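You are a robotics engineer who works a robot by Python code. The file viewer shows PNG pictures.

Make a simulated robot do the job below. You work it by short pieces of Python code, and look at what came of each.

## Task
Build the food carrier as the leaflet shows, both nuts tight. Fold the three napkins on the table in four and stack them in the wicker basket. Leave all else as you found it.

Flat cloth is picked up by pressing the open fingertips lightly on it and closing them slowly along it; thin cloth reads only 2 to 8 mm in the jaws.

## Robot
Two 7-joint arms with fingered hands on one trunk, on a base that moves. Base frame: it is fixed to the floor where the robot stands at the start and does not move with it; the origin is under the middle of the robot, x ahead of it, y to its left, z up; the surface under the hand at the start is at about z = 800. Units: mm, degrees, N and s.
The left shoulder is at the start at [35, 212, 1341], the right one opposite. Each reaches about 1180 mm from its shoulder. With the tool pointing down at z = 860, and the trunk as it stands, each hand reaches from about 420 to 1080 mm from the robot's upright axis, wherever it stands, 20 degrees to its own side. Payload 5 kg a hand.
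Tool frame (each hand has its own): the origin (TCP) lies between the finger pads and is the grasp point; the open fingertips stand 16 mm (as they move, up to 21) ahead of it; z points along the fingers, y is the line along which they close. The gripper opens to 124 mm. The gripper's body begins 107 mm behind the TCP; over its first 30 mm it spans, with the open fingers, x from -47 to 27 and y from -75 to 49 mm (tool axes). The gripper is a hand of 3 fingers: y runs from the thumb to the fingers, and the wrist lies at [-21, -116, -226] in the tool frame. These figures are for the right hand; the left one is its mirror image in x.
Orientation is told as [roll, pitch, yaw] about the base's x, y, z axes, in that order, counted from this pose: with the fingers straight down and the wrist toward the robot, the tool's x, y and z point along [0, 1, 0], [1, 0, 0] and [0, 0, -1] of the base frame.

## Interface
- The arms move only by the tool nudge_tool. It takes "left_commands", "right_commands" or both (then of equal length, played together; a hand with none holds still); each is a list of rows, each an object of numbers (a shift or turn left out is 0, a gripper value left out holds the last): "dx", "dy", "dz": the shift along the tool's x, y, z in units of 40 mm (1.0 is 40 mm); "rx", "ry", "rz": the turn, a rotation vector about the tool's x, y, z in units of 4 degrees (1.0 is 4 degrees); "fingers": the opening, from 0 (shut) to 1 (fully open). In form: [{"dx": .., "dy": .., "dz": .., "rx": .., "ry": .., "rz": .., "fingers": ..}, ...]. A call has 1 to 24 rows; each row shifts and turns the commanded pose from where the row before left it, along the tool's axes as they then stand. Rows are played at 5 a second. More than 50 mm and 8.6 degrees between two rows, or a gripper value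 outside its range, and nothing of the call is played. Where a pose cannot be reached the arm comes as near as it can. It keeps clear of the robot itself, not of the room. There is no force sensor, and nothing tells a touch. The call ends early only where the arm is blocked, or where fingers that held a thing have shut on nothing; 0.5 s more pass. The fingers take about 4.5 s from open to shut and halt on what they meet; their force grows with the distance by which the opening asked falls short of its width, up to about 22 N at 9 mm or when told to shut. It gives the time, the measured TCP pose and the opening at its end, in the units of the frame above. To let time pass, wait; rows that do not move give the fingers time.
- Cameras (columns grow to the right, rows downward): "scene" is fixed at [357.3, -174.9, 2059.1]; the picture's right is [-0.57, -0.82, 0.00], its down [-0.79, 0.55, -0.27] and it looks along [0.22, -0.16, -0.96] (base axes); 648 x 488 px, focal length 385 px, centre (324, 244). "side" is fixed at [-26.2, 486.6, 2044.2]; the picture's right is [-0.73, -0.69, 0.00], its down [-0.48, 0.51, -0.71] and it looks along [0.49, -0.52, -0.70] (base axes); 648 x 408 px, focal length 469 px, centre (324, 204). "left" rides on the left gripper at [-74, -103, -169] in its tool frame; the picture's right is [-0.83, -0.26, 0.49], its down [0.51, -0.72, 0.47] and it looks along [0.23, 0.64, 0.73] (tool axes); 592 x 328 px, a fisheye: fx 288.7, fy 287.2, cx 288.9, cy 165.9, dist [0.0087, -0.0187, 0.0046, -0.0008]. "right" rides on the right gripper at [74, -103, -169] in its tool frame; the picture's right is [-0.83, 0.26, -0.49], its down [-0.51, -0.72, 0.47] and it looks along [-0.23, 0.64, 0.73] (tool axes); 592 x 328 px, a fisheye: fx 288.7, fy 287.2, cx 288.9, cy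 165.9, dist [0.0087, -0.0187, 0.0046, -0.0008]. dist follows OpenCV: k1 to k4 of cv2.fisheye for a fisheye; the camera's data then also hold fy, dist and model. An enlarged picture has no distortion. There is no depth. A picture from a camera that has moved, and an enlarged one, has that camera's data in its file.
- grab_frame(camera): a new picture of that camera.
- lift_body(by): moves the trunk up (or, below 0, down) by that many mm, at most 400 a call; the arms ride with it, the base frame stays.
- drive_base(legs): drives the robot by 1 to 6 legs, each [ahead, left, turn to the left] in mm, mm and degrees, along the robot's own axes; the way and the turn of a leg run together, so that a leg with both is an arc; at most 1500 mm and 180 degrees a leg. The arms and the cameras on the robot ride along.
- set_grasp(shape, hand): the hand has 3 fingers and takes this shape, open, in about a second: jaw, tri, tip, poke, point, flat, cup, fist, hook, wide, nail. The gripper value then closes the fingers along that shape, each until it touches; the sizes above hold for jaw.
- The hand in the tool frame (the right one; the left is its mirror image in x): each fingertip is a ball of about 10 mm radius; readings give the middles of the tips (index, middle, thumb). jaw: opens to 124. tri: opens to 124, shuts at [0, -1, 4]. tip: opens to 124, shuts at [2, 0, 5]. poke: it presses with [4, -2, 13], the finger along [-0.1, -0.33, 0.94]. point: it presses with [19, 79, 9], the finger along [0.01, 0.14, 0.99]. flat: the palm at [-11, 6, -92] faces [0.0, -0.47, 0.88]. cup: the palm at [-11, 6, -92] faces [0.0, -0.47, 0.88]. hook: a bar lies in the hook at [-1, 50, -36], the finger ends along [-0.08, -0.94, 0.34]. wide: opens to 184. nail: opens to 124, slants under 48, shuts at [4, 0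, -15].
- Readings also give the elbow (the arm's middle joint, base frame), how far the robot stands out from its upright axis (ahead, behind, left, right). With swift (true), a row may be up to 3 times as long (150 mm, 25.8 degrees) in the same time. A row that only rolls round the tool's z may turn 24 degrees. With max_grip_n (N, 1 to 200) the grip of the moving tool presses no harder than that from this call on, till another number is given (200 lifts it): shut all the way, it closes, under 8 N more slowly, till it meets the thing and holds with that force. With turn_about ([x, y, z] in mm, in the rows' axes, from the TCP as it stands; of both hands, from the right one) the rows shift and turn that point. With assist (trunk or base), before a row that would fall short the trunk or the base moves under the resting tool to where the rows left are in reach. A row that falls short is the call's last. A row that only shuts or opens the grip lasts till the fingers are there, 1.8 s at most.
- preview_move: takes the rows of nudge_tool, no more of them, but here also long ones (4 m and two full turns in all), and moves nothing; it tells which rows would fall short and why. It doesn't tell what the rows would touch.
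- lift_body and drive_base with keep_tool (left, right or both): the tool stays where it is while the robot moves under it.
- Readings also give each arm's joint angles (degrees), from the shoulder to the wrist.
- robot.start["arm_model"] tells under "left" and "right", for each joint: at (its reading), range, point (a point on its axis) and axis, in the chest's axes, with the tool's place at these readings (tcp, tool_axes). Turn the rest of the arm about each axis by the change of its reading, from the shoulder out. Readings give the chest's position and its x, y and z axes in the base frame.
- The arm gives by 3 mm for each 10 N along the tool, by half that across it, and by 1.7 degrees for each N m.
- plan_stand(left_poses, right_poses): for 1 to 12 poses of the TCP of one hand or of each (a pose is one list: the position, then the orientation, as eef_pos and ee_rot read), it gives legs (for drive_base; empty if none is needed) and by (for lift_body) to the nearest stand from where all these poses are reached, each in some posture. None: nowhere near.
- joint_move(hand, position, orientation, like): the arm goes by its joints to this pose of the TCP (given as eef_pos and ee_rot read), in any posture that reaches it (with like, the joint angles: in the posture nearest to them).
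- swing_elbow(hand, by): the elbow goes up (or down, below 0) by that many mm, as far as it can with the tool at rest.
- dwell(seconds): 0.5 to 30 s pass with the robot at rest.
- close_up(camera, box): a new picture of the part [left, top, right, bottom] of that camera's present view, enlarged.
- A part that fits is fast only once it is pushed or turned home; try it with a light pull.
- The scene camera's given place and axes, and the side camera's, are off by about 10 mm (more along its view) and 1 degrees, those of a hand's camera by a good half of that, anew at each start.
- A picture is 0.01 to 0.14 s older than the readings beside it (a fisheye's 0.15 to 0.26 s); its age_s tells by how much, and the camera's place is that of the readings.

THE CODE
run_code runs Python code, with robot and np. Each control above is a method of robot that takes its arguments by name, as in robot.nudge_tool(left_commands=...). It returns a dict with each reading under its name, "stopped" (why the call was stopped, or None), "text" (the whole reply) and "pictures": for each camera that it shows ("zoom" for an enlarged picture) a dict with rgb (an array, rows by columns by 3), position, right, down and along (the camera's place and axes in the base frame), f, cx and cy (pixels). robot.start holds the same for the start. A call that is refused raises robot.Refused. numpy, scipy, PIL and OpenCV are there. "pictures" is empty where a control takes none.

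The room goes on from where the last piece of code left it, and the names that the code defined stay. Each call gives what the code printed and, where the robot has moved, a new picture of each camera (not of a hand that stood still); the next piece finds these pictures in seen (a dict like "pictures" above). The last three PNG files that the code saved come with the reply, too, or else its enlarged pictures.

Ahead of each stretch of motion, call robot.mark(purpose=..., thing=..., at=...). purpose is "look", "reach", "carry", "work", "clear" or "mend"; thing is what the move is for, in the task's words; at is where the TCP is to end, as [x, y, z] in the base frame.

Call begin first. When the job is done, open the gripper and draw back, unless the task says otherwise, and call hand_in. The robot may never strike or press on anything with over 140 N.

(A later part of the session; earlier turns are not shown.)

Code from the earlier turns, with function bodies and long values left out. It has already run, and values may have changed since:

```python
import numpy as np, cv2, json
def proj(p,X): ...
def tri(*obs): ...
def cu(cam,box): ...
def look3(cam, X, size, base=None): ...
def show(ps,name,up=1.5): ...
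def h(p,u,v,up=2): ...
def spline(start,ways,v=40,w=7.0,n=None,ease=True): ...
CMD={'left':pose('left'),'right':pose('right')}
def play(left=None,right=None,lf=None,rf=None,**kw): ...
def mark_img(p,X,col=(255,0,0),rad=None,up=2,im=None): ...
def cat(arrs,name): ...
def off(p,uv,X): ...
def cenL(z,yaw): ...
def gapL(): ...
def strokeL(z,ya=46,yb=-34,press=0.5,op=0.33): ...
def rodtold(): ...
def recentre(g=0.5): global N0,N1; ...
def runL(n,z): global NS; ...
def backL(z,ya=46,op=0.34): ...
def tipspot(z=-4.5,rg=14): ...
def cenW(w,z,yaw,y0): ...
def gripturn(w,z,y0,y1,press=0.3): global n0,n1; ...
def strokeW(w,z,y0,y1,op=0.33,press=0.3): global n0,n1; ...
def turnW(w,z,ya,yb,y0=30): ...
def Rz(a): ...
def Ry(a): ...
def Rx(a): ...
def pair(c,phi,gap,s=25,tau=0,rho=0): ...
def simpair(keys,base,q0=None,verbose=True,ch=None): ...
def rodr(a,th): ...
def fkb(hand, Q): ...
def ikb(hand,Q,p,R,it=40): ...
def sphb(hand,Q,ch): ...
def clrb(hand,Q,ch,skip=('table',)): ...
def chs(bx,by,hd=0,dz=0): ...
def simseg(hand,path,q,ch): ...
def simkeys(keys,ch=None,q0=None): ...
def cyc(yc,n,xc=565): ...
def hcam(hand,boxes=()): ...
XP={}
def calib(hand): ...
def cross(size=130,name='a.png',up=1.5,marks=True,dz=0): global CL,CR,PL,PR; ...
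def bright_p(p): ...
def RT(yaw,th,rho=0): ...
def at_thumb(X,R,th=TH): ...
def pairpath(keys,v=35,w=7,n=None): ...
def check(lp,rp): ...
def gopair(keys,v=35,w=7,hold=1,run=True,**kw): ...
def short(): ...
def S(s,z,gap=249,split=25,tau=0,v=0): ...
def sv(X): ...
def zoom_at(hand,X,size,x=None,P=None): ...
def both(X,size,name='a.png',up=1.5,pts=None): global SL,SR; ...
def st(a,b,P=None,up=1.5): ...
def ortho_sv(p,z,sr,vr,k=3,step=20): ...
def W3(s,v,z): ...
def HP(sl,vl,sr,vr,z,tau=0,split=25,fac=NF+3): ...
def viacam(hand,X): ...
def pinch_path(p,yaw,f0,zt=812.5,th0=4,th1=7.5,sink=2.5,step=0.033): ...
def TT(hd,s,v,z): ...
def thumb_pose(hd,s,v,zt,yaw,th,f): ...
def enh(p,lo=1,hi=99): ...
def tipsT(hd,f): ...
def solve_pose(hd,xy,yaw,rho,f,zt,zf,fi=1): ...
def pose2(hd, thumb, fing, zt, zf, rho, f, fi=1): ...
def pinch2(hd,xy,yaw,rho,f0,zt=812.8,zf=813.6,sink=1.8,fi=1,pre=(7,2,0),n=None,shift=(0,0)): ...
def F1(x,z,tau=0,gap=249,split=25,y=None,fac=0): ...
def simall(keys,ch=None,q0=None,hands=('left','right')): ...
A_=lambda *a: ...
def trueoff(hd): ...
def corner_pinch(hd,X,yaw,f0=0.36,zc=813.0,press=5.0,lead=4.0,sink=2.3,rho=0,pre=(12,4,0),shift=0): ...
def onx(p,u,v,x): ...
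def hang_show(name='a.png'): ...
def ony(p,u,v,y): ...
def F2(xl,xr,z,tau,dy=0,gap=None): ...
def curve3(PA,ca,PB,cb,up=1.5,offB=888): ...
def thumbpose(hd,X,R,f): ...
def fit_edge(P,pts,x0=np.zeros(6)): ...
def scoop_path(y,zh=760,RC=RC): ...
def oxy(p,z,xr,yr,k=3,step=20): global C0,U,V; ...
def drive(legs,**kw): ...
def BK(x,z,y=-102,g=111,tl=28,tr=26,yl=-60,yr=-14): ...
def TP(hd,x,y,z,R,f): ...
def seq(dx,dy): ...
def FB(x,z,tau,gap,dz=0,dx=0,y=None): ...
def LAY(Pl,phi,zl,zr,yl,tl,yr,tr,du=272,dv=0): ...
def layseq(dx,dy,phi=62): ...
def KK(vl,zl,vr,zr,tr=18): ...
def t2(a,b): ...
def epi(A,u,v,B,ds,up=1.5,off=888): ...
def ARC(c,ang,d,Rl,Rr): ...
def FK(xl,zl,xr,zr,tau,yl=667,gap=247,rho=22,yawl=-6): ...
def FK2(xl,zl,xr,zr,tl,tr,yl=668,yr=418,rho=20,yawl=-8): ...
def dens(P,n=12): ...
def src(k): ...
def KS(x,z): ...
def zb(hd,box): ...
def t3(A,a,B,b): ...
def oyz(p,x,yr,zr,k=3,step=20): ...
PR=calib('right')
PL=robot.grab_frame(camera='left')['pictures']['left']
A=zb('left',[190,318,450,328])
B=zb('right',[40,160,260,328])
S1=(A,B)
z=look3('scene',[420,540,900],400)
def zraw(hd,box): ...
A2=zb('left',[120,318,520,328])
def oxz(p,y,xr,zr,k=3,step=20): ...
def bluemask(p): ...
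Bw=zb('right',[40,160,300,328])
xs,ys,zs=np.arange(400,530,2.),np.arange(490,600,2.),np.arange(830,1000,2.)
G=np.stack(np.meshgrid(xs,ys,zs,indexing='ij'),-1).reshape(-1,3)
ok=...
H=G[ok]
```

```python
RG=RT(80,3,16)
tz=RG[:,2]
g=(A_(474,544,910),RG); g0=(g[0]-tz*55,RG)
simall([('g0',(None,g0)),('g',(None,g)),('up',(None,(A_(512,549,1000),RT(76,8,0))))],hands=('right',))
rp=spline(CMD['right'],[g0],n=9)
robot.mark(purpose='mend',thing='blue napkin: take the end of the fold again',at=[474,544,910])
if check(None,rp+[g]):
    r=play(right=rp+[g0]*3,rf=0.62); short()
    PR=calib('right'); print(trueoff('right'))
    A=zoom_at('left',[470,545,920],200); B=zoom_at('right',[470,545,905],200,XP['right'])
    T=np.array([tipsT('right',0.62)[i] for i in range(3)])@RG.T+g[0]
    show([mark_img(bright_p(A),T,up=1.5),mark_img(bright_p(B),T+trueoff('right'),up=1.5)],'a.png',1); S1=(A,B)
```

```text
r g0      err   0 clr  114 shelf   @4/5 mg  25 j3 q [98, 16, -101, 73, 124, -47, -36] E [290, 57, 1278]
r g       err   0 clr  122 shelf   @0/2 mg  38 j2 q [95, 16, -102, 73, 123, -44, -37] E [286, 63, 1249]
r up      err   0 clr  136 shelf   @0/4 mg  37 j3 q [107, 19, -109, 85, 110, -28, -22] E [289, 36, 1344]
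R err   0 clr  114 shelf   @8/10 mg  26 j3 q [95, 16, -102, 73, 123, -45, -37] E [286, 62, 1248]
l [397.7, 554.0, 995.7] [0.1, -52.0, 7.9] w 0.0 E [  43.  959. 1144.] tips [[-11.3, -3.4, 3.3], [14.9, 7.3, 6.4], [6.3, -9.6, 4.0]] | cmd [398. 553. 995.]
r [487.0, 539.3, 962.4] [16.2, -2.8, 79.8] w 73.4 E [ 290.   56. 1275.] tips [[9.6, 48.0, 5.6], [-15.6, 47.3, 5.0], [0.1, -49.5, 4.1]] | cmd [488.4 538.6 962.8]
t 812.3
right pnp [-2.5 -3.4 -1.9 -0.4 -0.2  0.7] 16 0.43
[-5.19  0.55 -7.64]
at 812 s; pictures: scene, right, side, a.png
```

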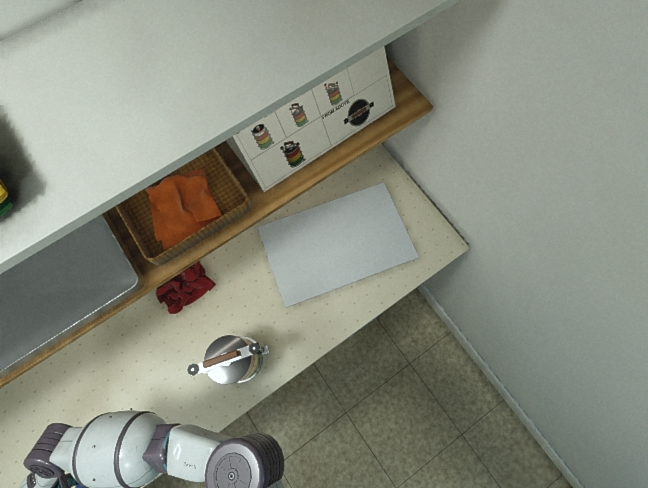

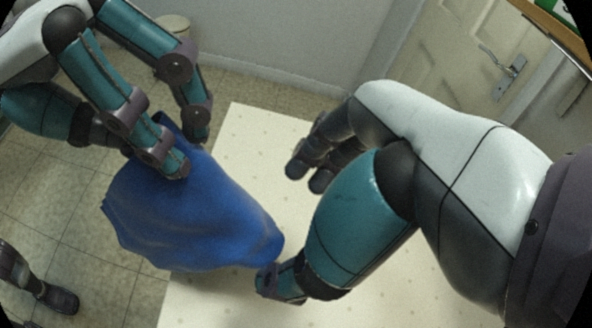

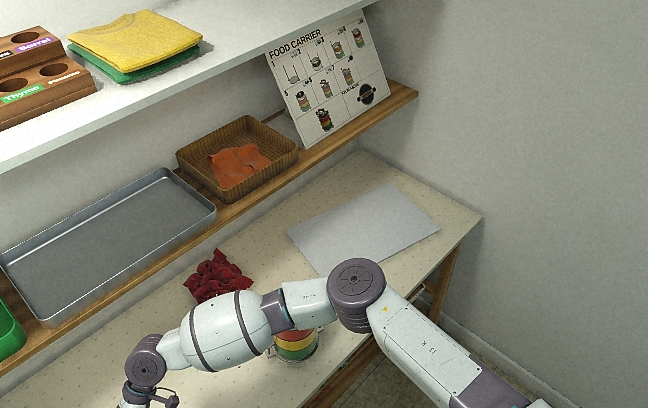

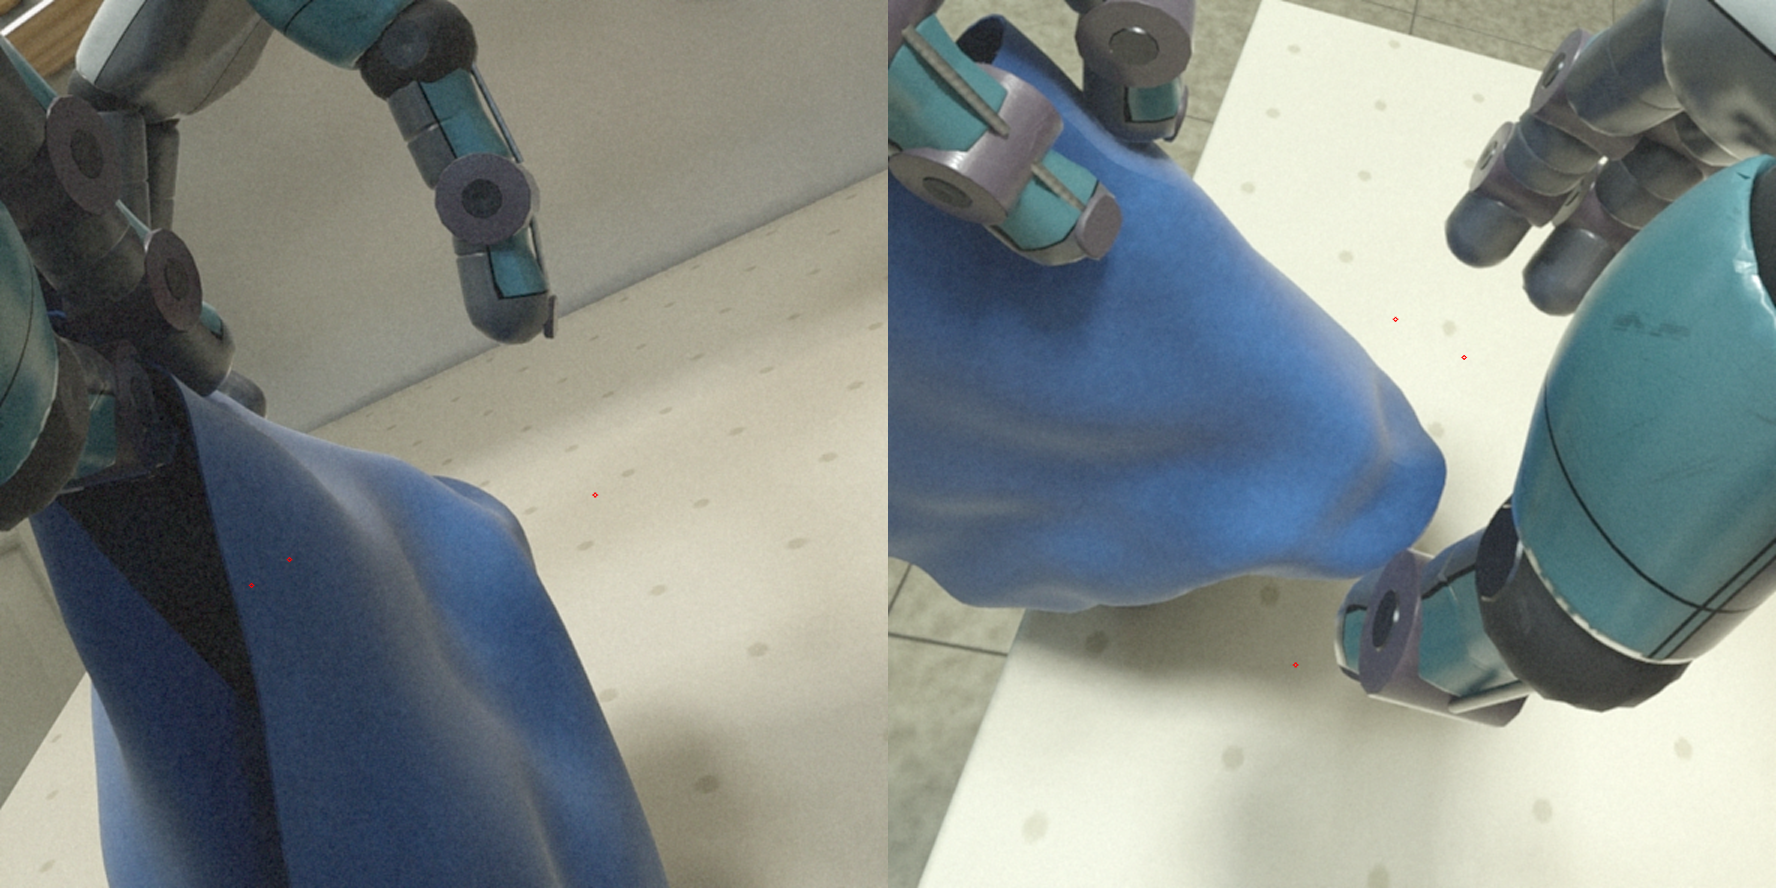

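```python
print(tri((Bw,510,262),h(S1[1],1445-888,470,1.5)))
print(tri((Bw,478,308),h(S1[1],1360-888,578,1.5)))
ok=np.ones(len(G),bool)
for p in(A2,Bw,S1[1]):
    m=bluemask(p); uv=np.round(proj(p,G)).astype(int); ins=(uv[:,0]>=0)&(uv[:,0]<m.shape[1])&(uv[:,1]>=0)&(uv[:,1]<m.shape[0]); v=np.zeros(len(G),bool); v[ins]=m[uv[ins,1],uv[ins,0]]; ok&=v
H=G[ok]
for x in range(440,520,8):
    s=H[np.abs(H[:,0]-x)<1.1]
    if len(s): t=s[s[:,2]>=s[:,2].max()-2]; s2=s[np.abs(s[:,2]-900)<1.1]; print(x,'top',t.mean(0).round(),'zmin',s[:,2].min(),'y at 900',(s2[:,1].min(),s2[:,1].max()) if len(s2) else None)
```

```text
(array([483.24, 537.37, 924.6 ]), [0.8, 0.8])
(array([470.36, 517.54, 899.36]), [0.2, 0.2])
440 top [440. 557. 951.] zmin 830.0 y at 900 (np.float64(514.0), np.float64(590.0))
448 top [448. 556. 943.] zmin 830.0 y at 900 (np.float64(518.0), np.float64(586.0))
456 top [456. 547. 930.] zmin 830.0 y at 900 (np.float64(520.0), np.float64(580.0))
464 top [464. 539. 925.] zmin 830.0 y at 900 (np.float64(520.0), np.float64(570.0))
472 top [472. 542. 923.] zmin 830.0 y at 900 (np.float64(522.0), np.float64(566.0))
480 top [480. 544. 921.] zmin 830.0 y at 900 (np.float64(528.0), np.float64(562.0))
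488 top [488. 547. 902.] zmin 830.0 y at 900 (np.float64(544.0), np.float64(550.0))
496 top [496. 536. 883.] zmin 830.0 y at 900 None
504 top [504. 543. 873.] zmin 830.0 y at 900 None
512 top [512. 556. 847.] zmin 830.0 y at 900 None
at 812 s; pictures: none, as the robot has not moved
```

```python
g=(A_(465,544,924),RG)
rp=spline(CMD['right'],[g],v=12); n=len(rp)
robot.mark(purpose='mend',thing='blue napkin: take the end of the fold again',at=[465,544,924])
if check(None,rp):
    r=play(right=rp+[g]*8,rf=[None]*n+[0.0]); short(); print(r['stopped'])
    A=zoom_at('left',[455,545,925],170); B=zoom_at('right',[455,545,915],150,XP['right'])
    show([bright_p(A),bright_p(B)],'a.png',1.5)
```

```text
R err   0 clr  117 shelf   @0/5 mg  39 j2 q [96, 17, -102, 75, 122, -44, -35] E [286, 54, 1257]
l [398.1, 553.8, 995.5] [0.0, -52.0, 7.9] w 0.0 E [  43.  959. 1143.] tips [[-11.3, -3.4, 3.3], [14.9, 7.3, 6.4], [6.3, -9.6, 4.0]] | cmd [398. 553. 995.]
r [464.3, 544.8, 923.3] [16.1, -2.8, 79.8] w 0.0 E [ 287.   56. 1259.] tips [[8.5, 3.0, 4.6], [-15.8, 4.6, 5.6], [-1.8, -15.0, 5.0]] | cmd [465. 544. 924.]
t 818.4
None
at 820 s; pictures: scene, right, side, a.png
```

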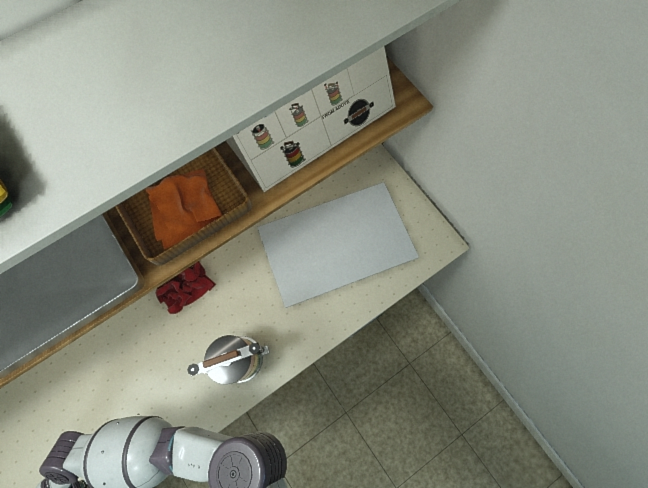

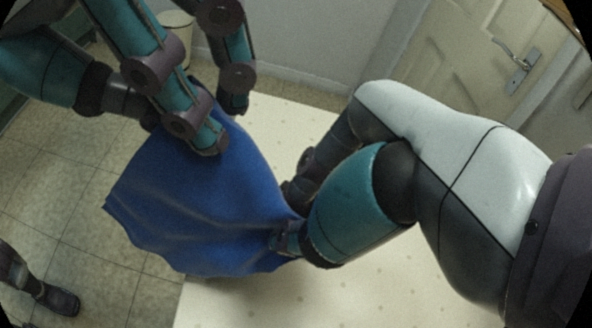

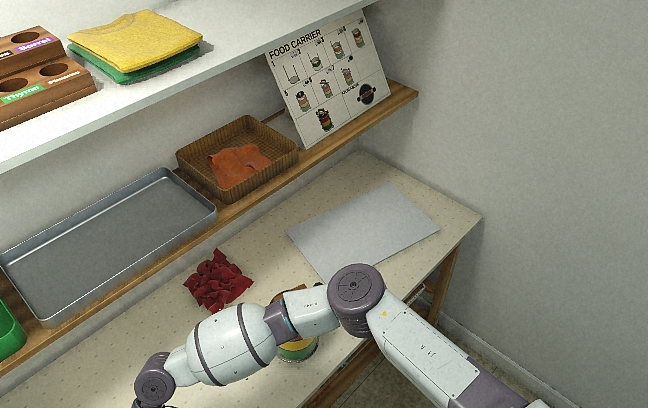

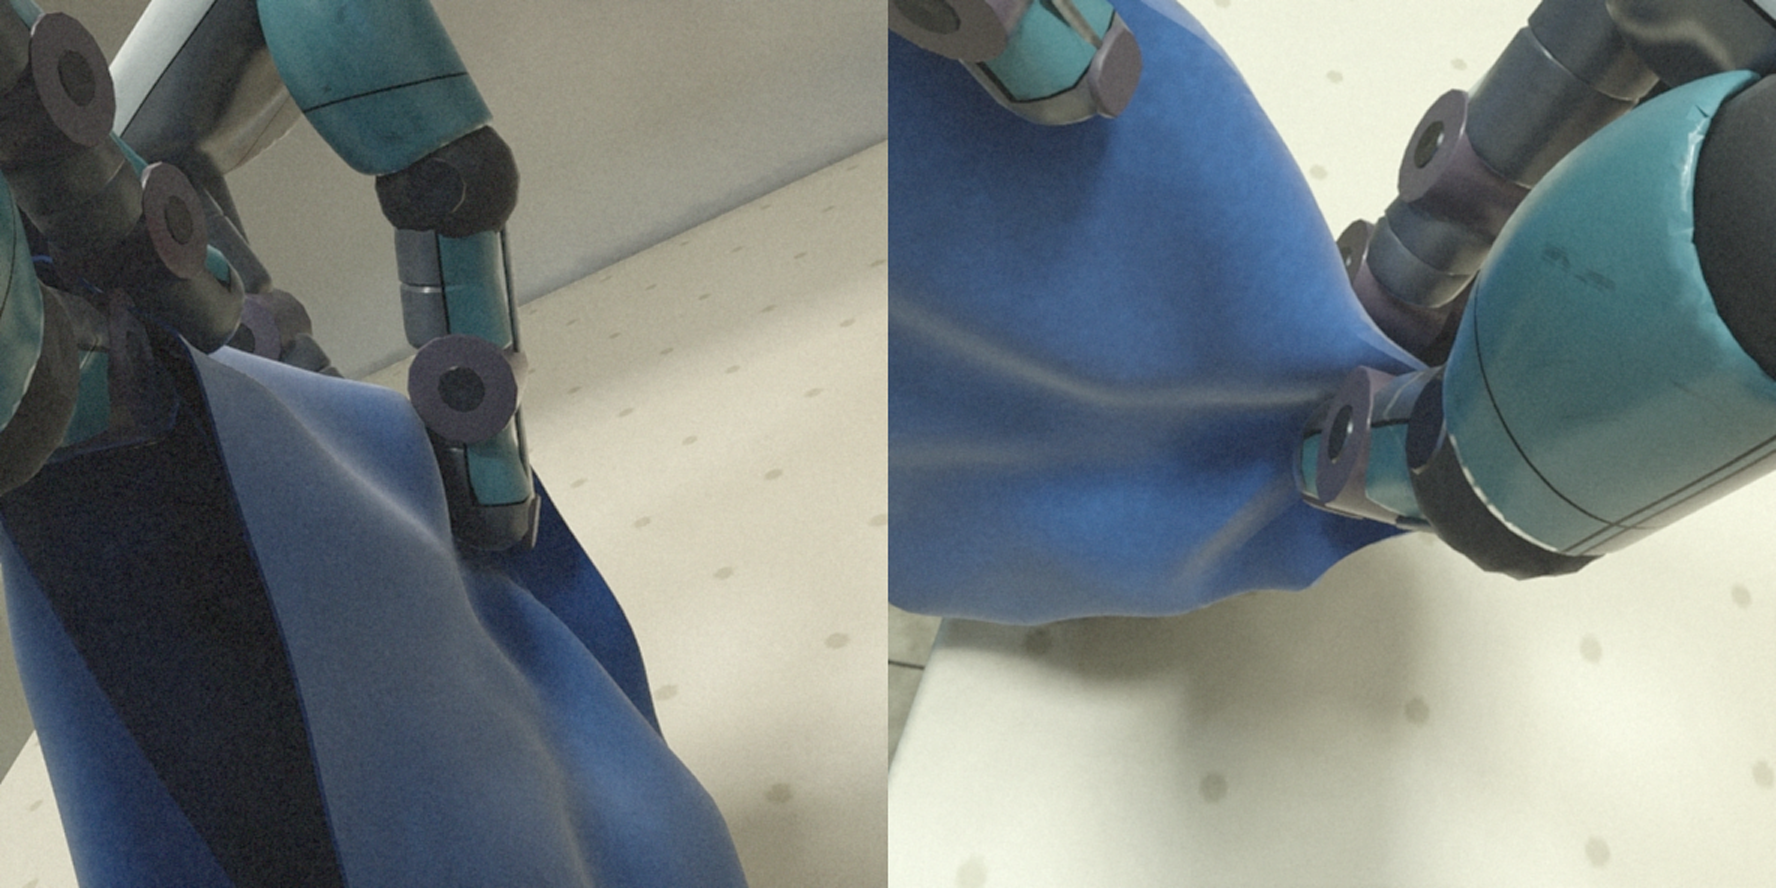

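```python
ka=((A_(398,553,1000),RT(8,52)),(A_(489,547,962),RT(77,5,9)))
kb=((A_(402,551,1015),RT(5,50)),(A_(501,541,1006),RT(70,8,1)))
kc=((A_(450,500,1110),RT(-22,38)),(A_(535,448,1102),RT(42,14)))
kd=((A_(480,395,1230),RT(-45,30)),(A_(527,307,1220),RT(12,20)))
ke=((A_(470,312,1345),RT(-60,28)),(A_(470,212,1334),RT(-12,26)))
robot.mark(purpose='carry',thing='blue napkin',at=[470,212,1334])
gopair([ka,kb,kc,kd,ke],v=28,w=6,hold=2)
A=zb('left',[190,318,450,328]); B=zb('right',[140,318,400,328]); show([bright_p(A),bright_p(B)],'a.png',1.5)
z=look3('scene',[470,260,1270],380); z2=look3('side',[470,260,1270],380); show([bright_p(z),bright_p(z2)],'b.png',1.3)
```

```text
rows 23
L err   0 clr  222 upshelf @22/23 mg   8 j4 q [130, 44, -102, 111, 98, -24, 11] E [164, 887, 1489]
R err   0 clr  139 shelf   @0/23 mg  16 j4 q [140, 49, -109, 128, 49, -83, 95] E [112, -180, 1529]
l [469.3, 310.5, 1346.5] [-0.2, -28.1, -60.0] w 0.0 E [ 166.  887. 1483.] tips [[-11.8, -2.8, 3.7], [15.9, 8.8, 7.5], [7.4, -9.0, 3.0]] | cmd [ 470.  312. 1345.]
r [469.4, 215.5, 1333.9] [-0.1, -26.3, -11.9] w 0.0 E [ 124. -183. 1501.] tips [[10.7, 3.1, 4.8], [-15.8, 4.6, 5.6], [-1.8, -15.0, 5.0]] | cmd [ 470.  212. 1334.]
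t 825.9
at 826 s; pictures: scene, right, left, side, a.png, b.png
```

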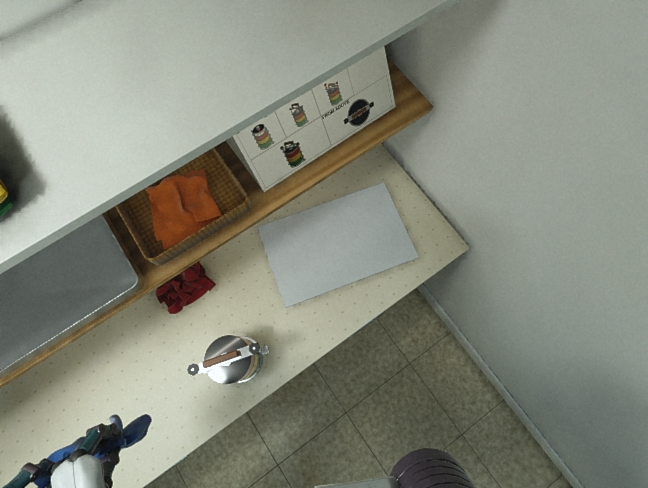

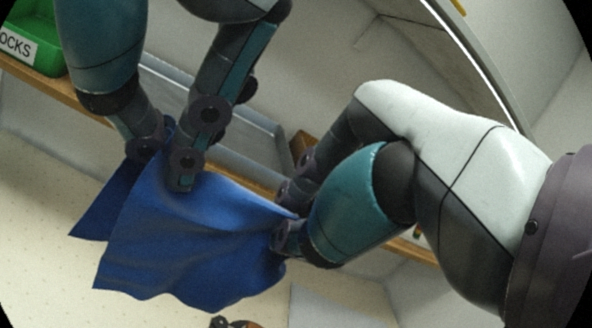

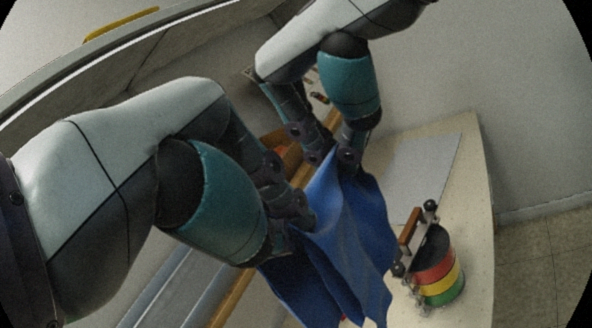

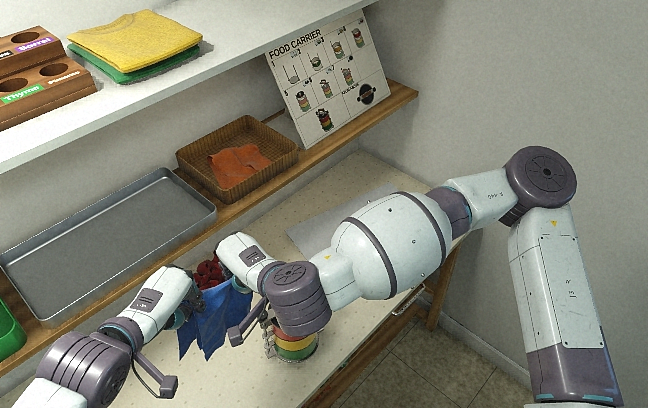

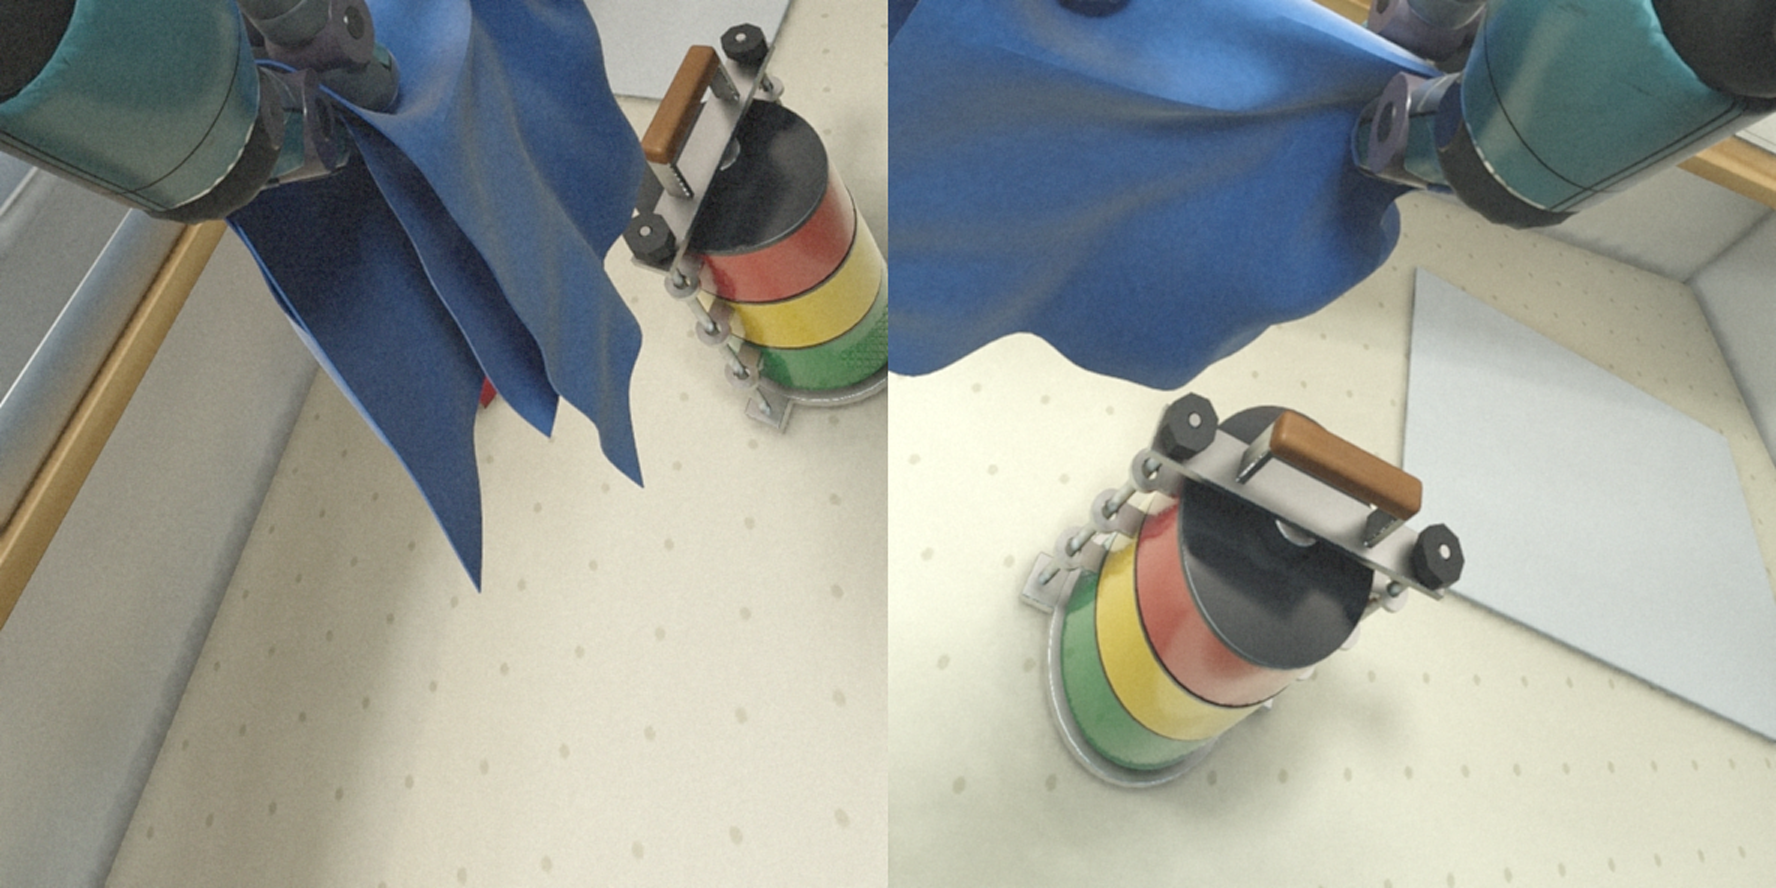

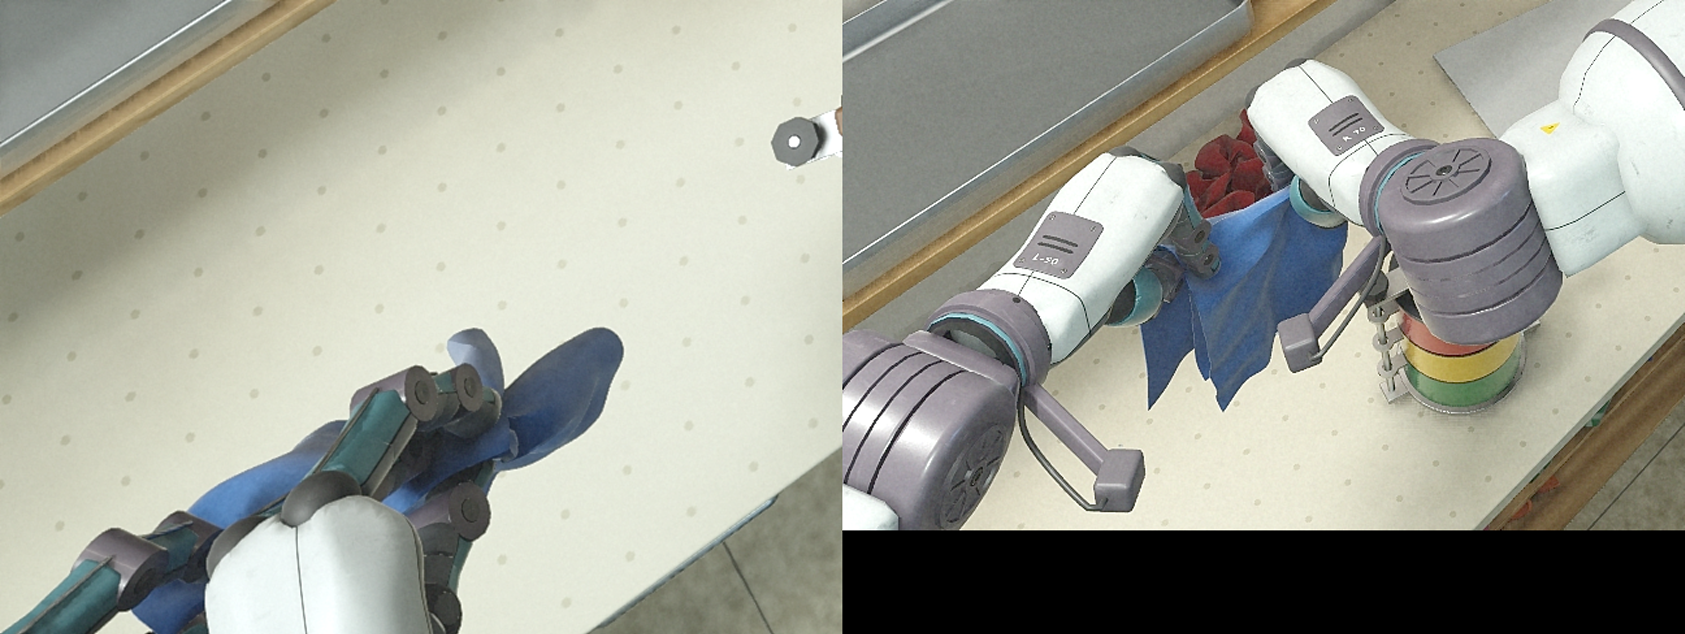

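```python
Rw=seen['right']
print(tri(h(A,480,592,1.5),h(z2,1149-842,410,1.3),(Rw,68,236)))
print(tri(h(A,643,487,1.5),h(z2,1224-842,411,1.3),(Rw,92,288)))
print(tri(h(A,549,436,1.5),h(z2,1207-842,380,1.3)))
print(tri(h(B,1165-888,390,1.5),h(A,645,170,1.5)))
Bz=zb('right',[50,130,310,328]); show([bright_p(Bz),enh(Bz)],'a.png',1.5)
```

```text
(array([ 466.08,  371.75, 1221.03]), [6.6, 1.1, 7.4])
(array([ 429.73,  336.6 , 1217.51]), [7.0, 1.0, 8.0])
(array([ 453.63,  330.81, 1217.23]), [2.6, 2.6])
(array([ 449.87,  223.94, 1204.52]), [7.0, 7.0])
at 826 s; pictures: a.png
```

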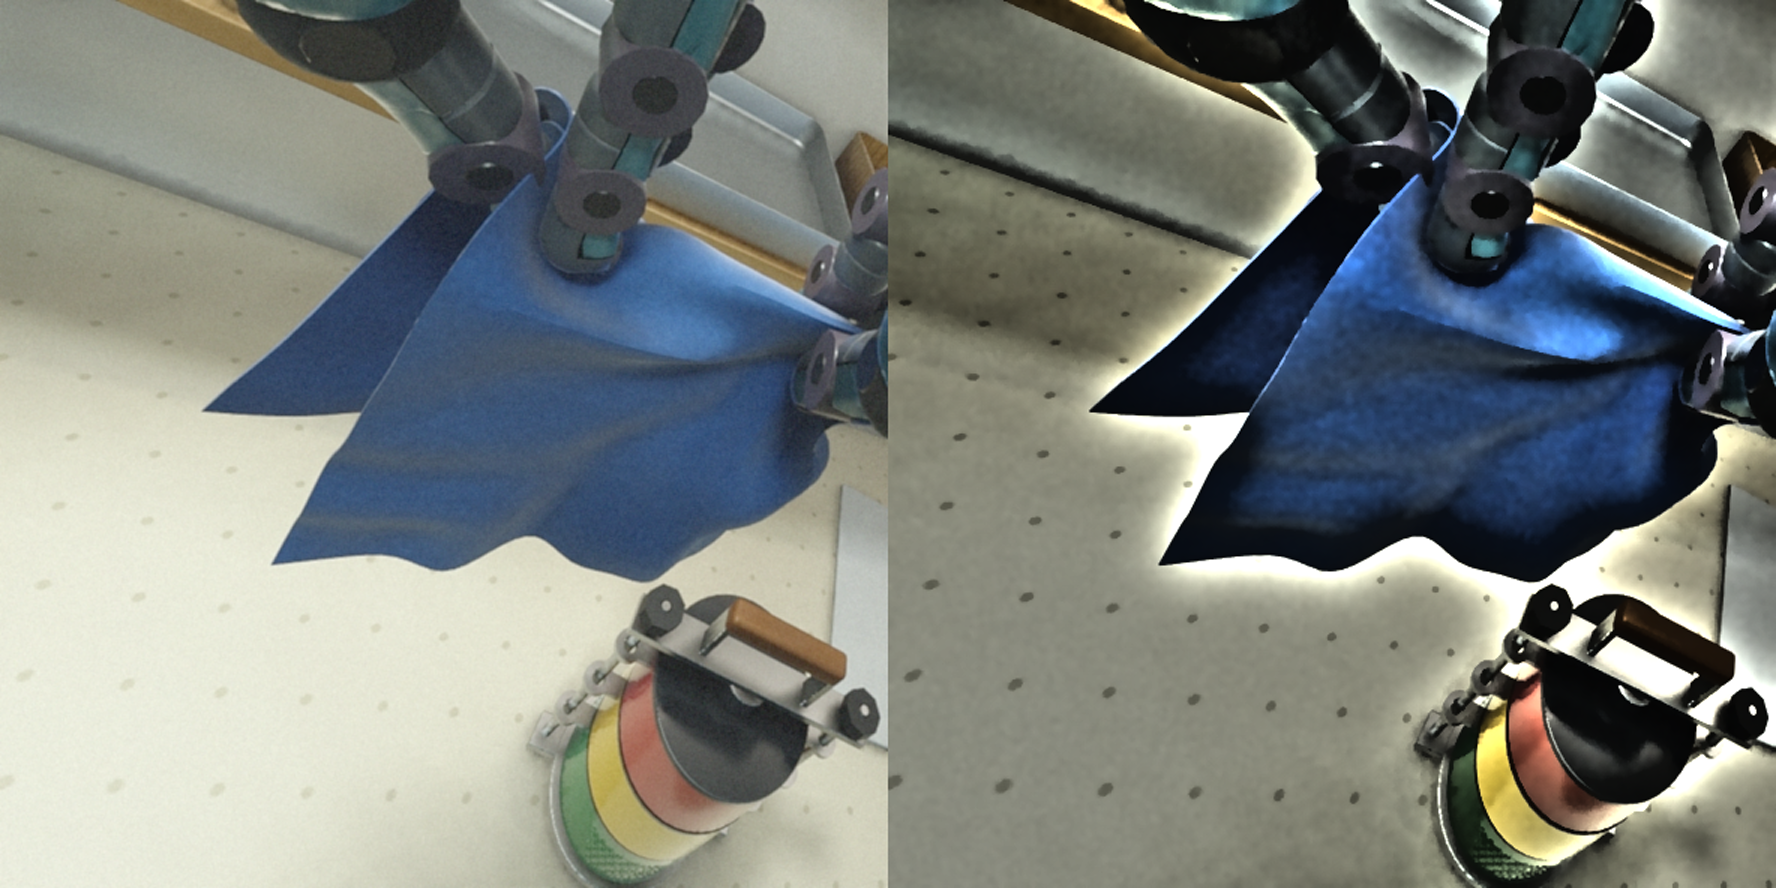

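```python
def BK2(x,z,y=-106,g=95,tl=28,tr=26,yl=-60,yr=-12): return ((A_(x,y+g/2,z),RT(yl,tl)),(A_(x,y-g/2,z-8),RT(yr,tr)))
for dy in(-368,-410,-453):
    print(dy); simall([('base',(187,dy,0)),('a',BK2(655,1310)),('b',BK2(760,1290)),('c',BK2(850,1280)),('d',BK2(920,1232))])
```

```text
-368
l base    (187, -368, 0) clr 83 upshelf [ 657.  -57. 1346.]
l a       err   0 clr  112 upshelf @0/1 mg  31 j4 q [128, 44, -104, 112, 92, -22, 15] E [356, 520, 1475]
l b       err   0 clr   95 upshelf @2/4 mg  34 j4 q [118, 38, -97, 95, 108, -25, -8] E [401, 481, 1428]
l c       err   0 clr   93 upshelf @1/4 mg  47 j5 q [111, 31, -90, 78, 117, -32, -25] E [438, 430, 1387]
l d       err   0 clr   26 wallB   @3/4 mg  42 j5 q [105, 24, -84, 62, 122, -37, -39] E [465, 374, 1341]
r base    (187, -368, 0) clr 126 upshelf [ 656. -152. 1334.]
r a       err   0 clr  156 upshelf @0/1 mg  14 j4 q [132, 50, -105, 129, 44, -86, 94] E [316, -553, 1487]
r b       err   0 clr  116 leaf2   @3/4 mg  17 j4 q [128, 45, -106, 115, 41, -77, 91] E [352, -523, 1474]
r c       err   0 clr   78 leaf2   @3/4 mg  31 j4 q [125, 39, -107, 100, 41, -69, 87] E [385, -487, 1464]
r d       err   0 clr   50 basket  @3/4 mg  39 j3 q [120, 34, -108, 88, 38, -62, 86] E [416, -452, 1435]
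-410
l base    (187, -410, 0) clr 83 upshelf [ 657.  -99. 1346.]
l a       err   0 clr   97 upshelf @0/2 mg  31 j4 q [126, 49, -102, 113, 99, -24, 6] E [334, 508, 1456]
l b       err   0 clr   95 upshelf @2/4 mg  33 j4 q [117, 42, -95, 96, 112, -28, -14] E [384, 466, 1415]
l c       err   0 clr   96 wallB   @3/4 mg  44 j5 q [111, 35, -88, 79, 119, -34, -29] E [425, 413, 1381]
l d       err   0 clr   26 wallB   @3/4 mg  40 j5 q [104, 27, -83, 63, 124, -39, -42] E [455, 357, 1339]
r base    (187, -410, 0) clr 126 upshelf [ 656. -194. 1334.]
r a       err   0 clr  141 upshelf @0/2 mg  15 j4 q [132, 44, -104, 128, 45, -89, 98] E [346, -560, 1500]
r b       err   0 clr  116 leaf2   @3/4 mg  18 j4 q [128, 40, -106, 113, 42, -80, 93] E [376, -534, 1481]
r c       err   0 clr   78 leaf2   @3/4 mg  32 j4 q [125, 35, -106, 99, 41, -72, 89] E [404, -500, 1469]
r d       err   0 clr   50 basket  @3/4 mg  39 j3 q [120, 30, -107, 87, 39, -65, 87] E [432, -465, 1438]
-453
l base    (187, -453, 0) clr 83 upshelf [ 657. -142. 1346.]
l a       err   0 clr   88 upshelf @0/4 mg  30 j4 q [124, 54, -99, 113, 105, -26, -3] E [311, 491, 1436]
l b       err   0 clr   95 upshelf @2/4 mg  33 j4 q [116, 46, -93, 96, 116, -30, -20] E [365, 448, 1404]
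l c       err   0 clr   96 wallB   @3/4 mg  41 j5 q [110, 38, -88, 79, 123, -36, -33] E [410, 394, 1377]
l d       err   0 clr   26 wallB   @3/4 mg  37 j5 q [104, 30, -83, 63, 127, -40, -45] E [444, 338, 1339]
r base    (187, -453, 0) clr 84 wallR [ 656. -237. 1334.]
r a       err   0 clr   95 wallR   @0/4 mg  16 j4 q [131, 38, -103, 126, 46, -91, 101] E [373, -565, 1510]
r b       err   0 clr  116 leaf2   @3/4 mg  20 j4 q [127, 35, -105, 112, 42, -82, 95] E [397, -542, 1488]
r c       err   0 clr   78 leaf2   @3/4 mg  34 j6 q [124, 31, -106, 98, 42, -74, 90] E [421, -510, 1473]
r d       err   0 clr   50 basket  @3/4 mg  39 j3 q [119, 26, -107, 86, 39, -66, 89] E [446, -477, 1440]
at 826 s; pictures: none, as the robot has not moved
```

```python
robot.mark(purpose='carry',thing='blue napkin',at=[657,-153,1335])
r=play(left=[(A_(470,309,1345),RT(-60,28))],right=[(A_(470,216,1335),RT(-12,26))])
r=drive([[187,-368,0]]); short()
z=look3('scene',[800,-100,1240],480); z2=look3('side',[800,-100,1240],480); show([bright_p(z),bright_p(z2)],'a.png',1.3)
PL=robot.grab_frame(camera='left')['pictures']['left']; PR=robot.grab_frame(camera='right')['pictures']['right']
A=zoom_at('left',[860,-100,1200],330); B=zoom_at('right',[860,-100,1200],330); show([bright_p(A),bright_p(B)],'b.png',1.5)
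```

```text
drive None [-211.3  366.4    0.1] -> [-27.7, -8.3, -0.9]
l [653.3, -81.0, 1345.5] [-0.1, -27.9, -60.9] w 0.0 E [ 358.  501. 1489.] tips [[-11.8, -2.8, 3.7], [15.9, 8.8, 7.5], [7.4, -9.0, 3.0]] | cmd [ 653.3  -81.  1345.5]
r [651.3, -172.5, 1334.5] [-0.2, -26.1, -12.8] w 0.0 E [ 301. -564. 1501.] tips [[10.7, 3.1, 4.8], [-15.8, 4.6, 5.6], [-1.8, -15.0, 5.0]] | cmd [ 651.3 -172.5 1334.5]
t 831.2
at 832 s; pictures: scene, right, left, side, a.png, b.png
```

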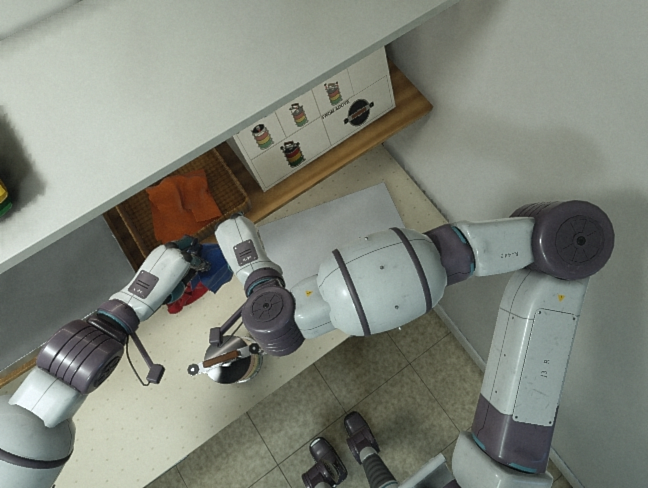

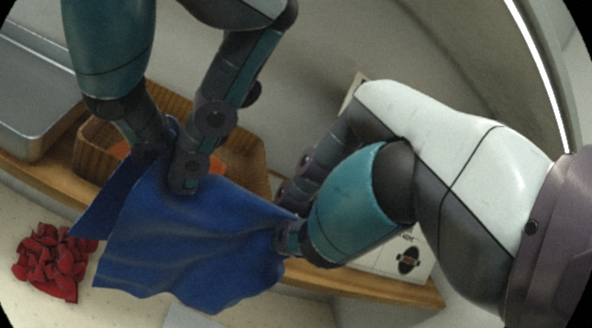

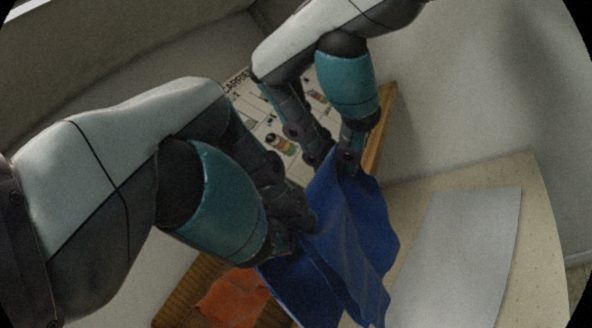

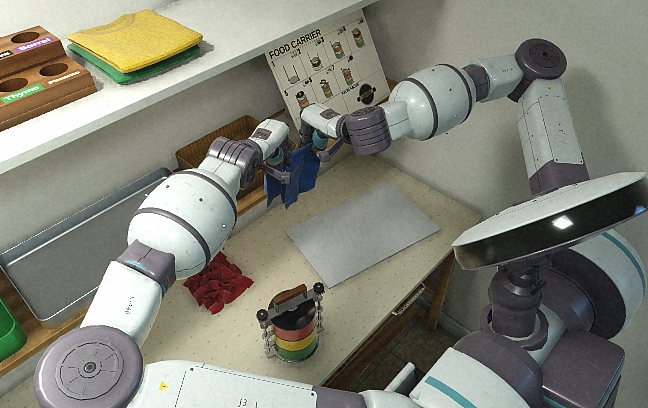

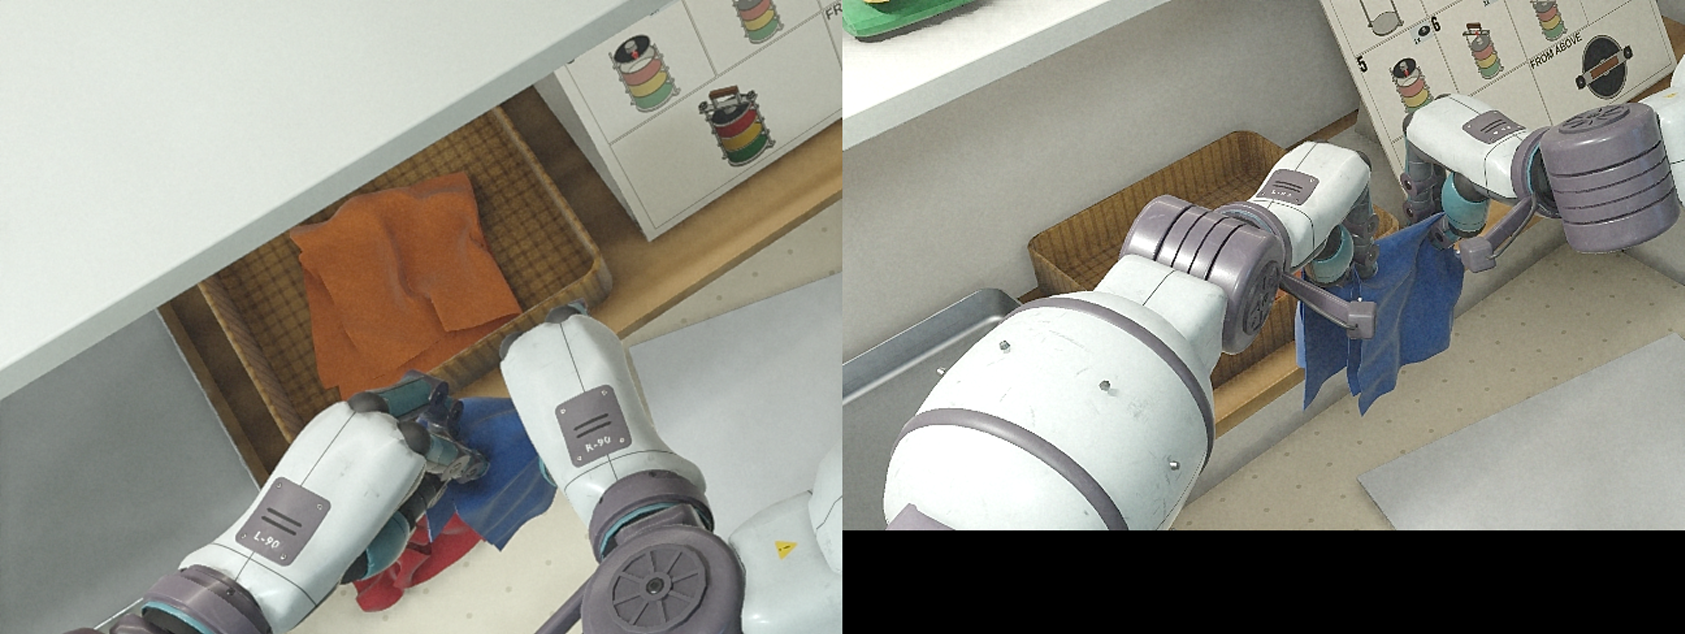

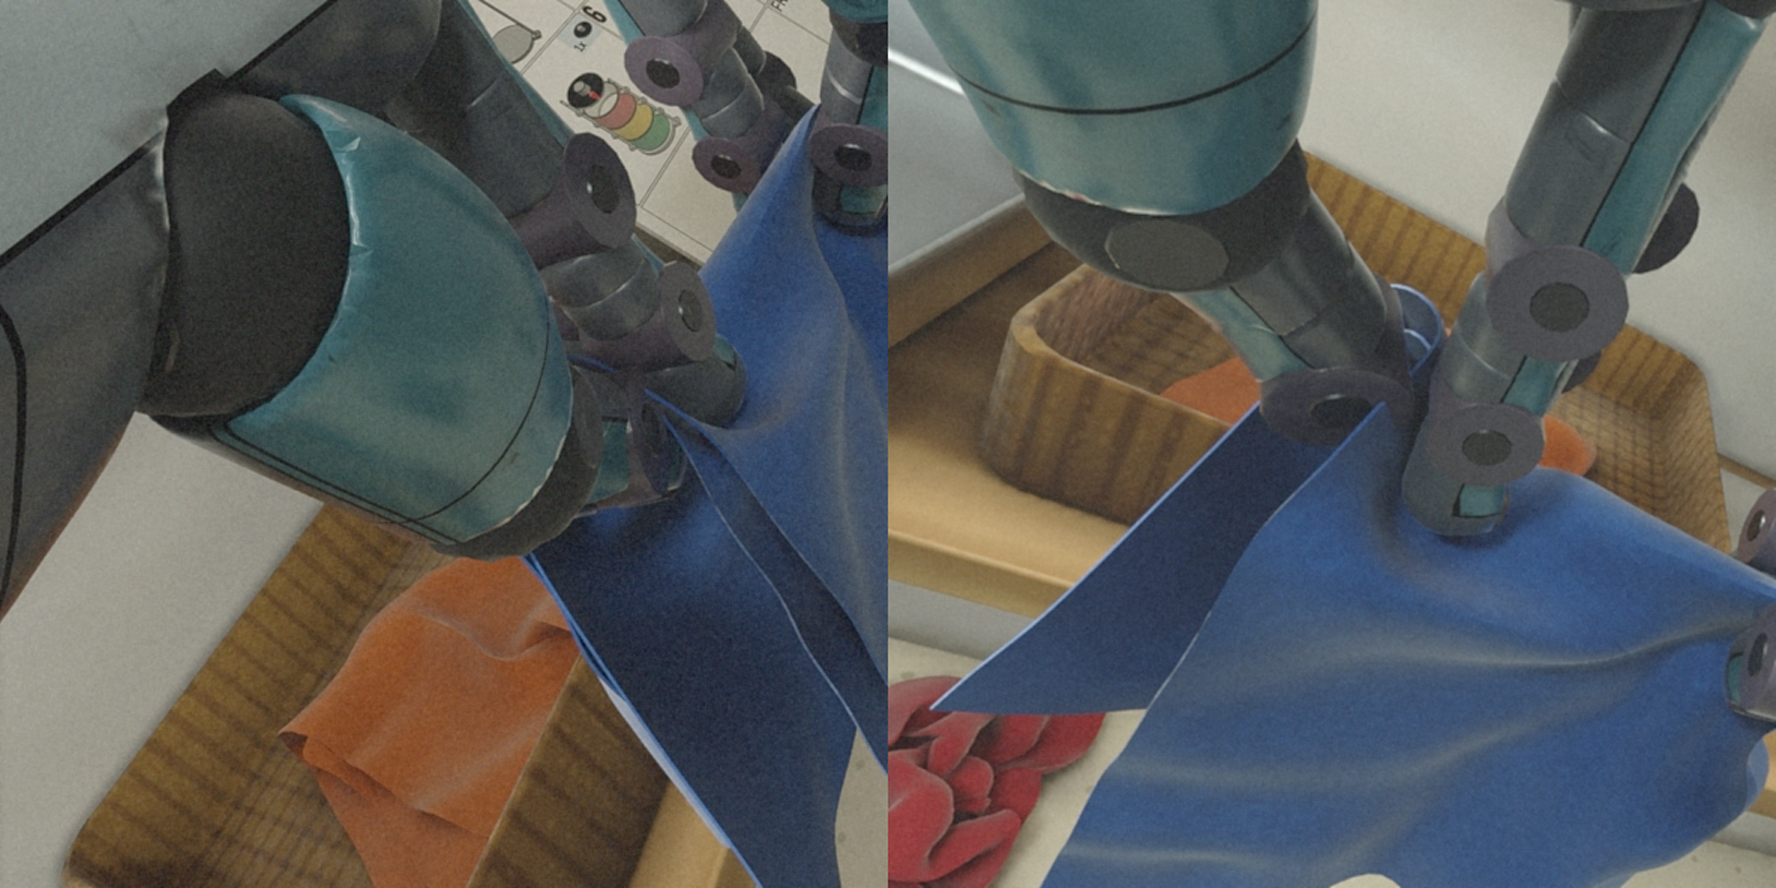

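```python
rim=np.array([[748,y,1229] for y in np.linspace(-225,15,9)]+[[986,y,1229] for y in np.linspace(-225,15,9)]+[[x,29,1229] for x in np.linspace(765,970,7)]+[[x,-240,1229] for x in np.linspace(765,970,7)],float)
show([mark_img(bright_p(PL),rim,up=1.5),mark_img(bright_p(PR),rim,up=1.5)],'a.png',1)
cat([oxy(z,1195,(730,1000),(-260,50),k=3)],'b.png')
```

```text
at 832 s; pictures: a.png, b.png
```

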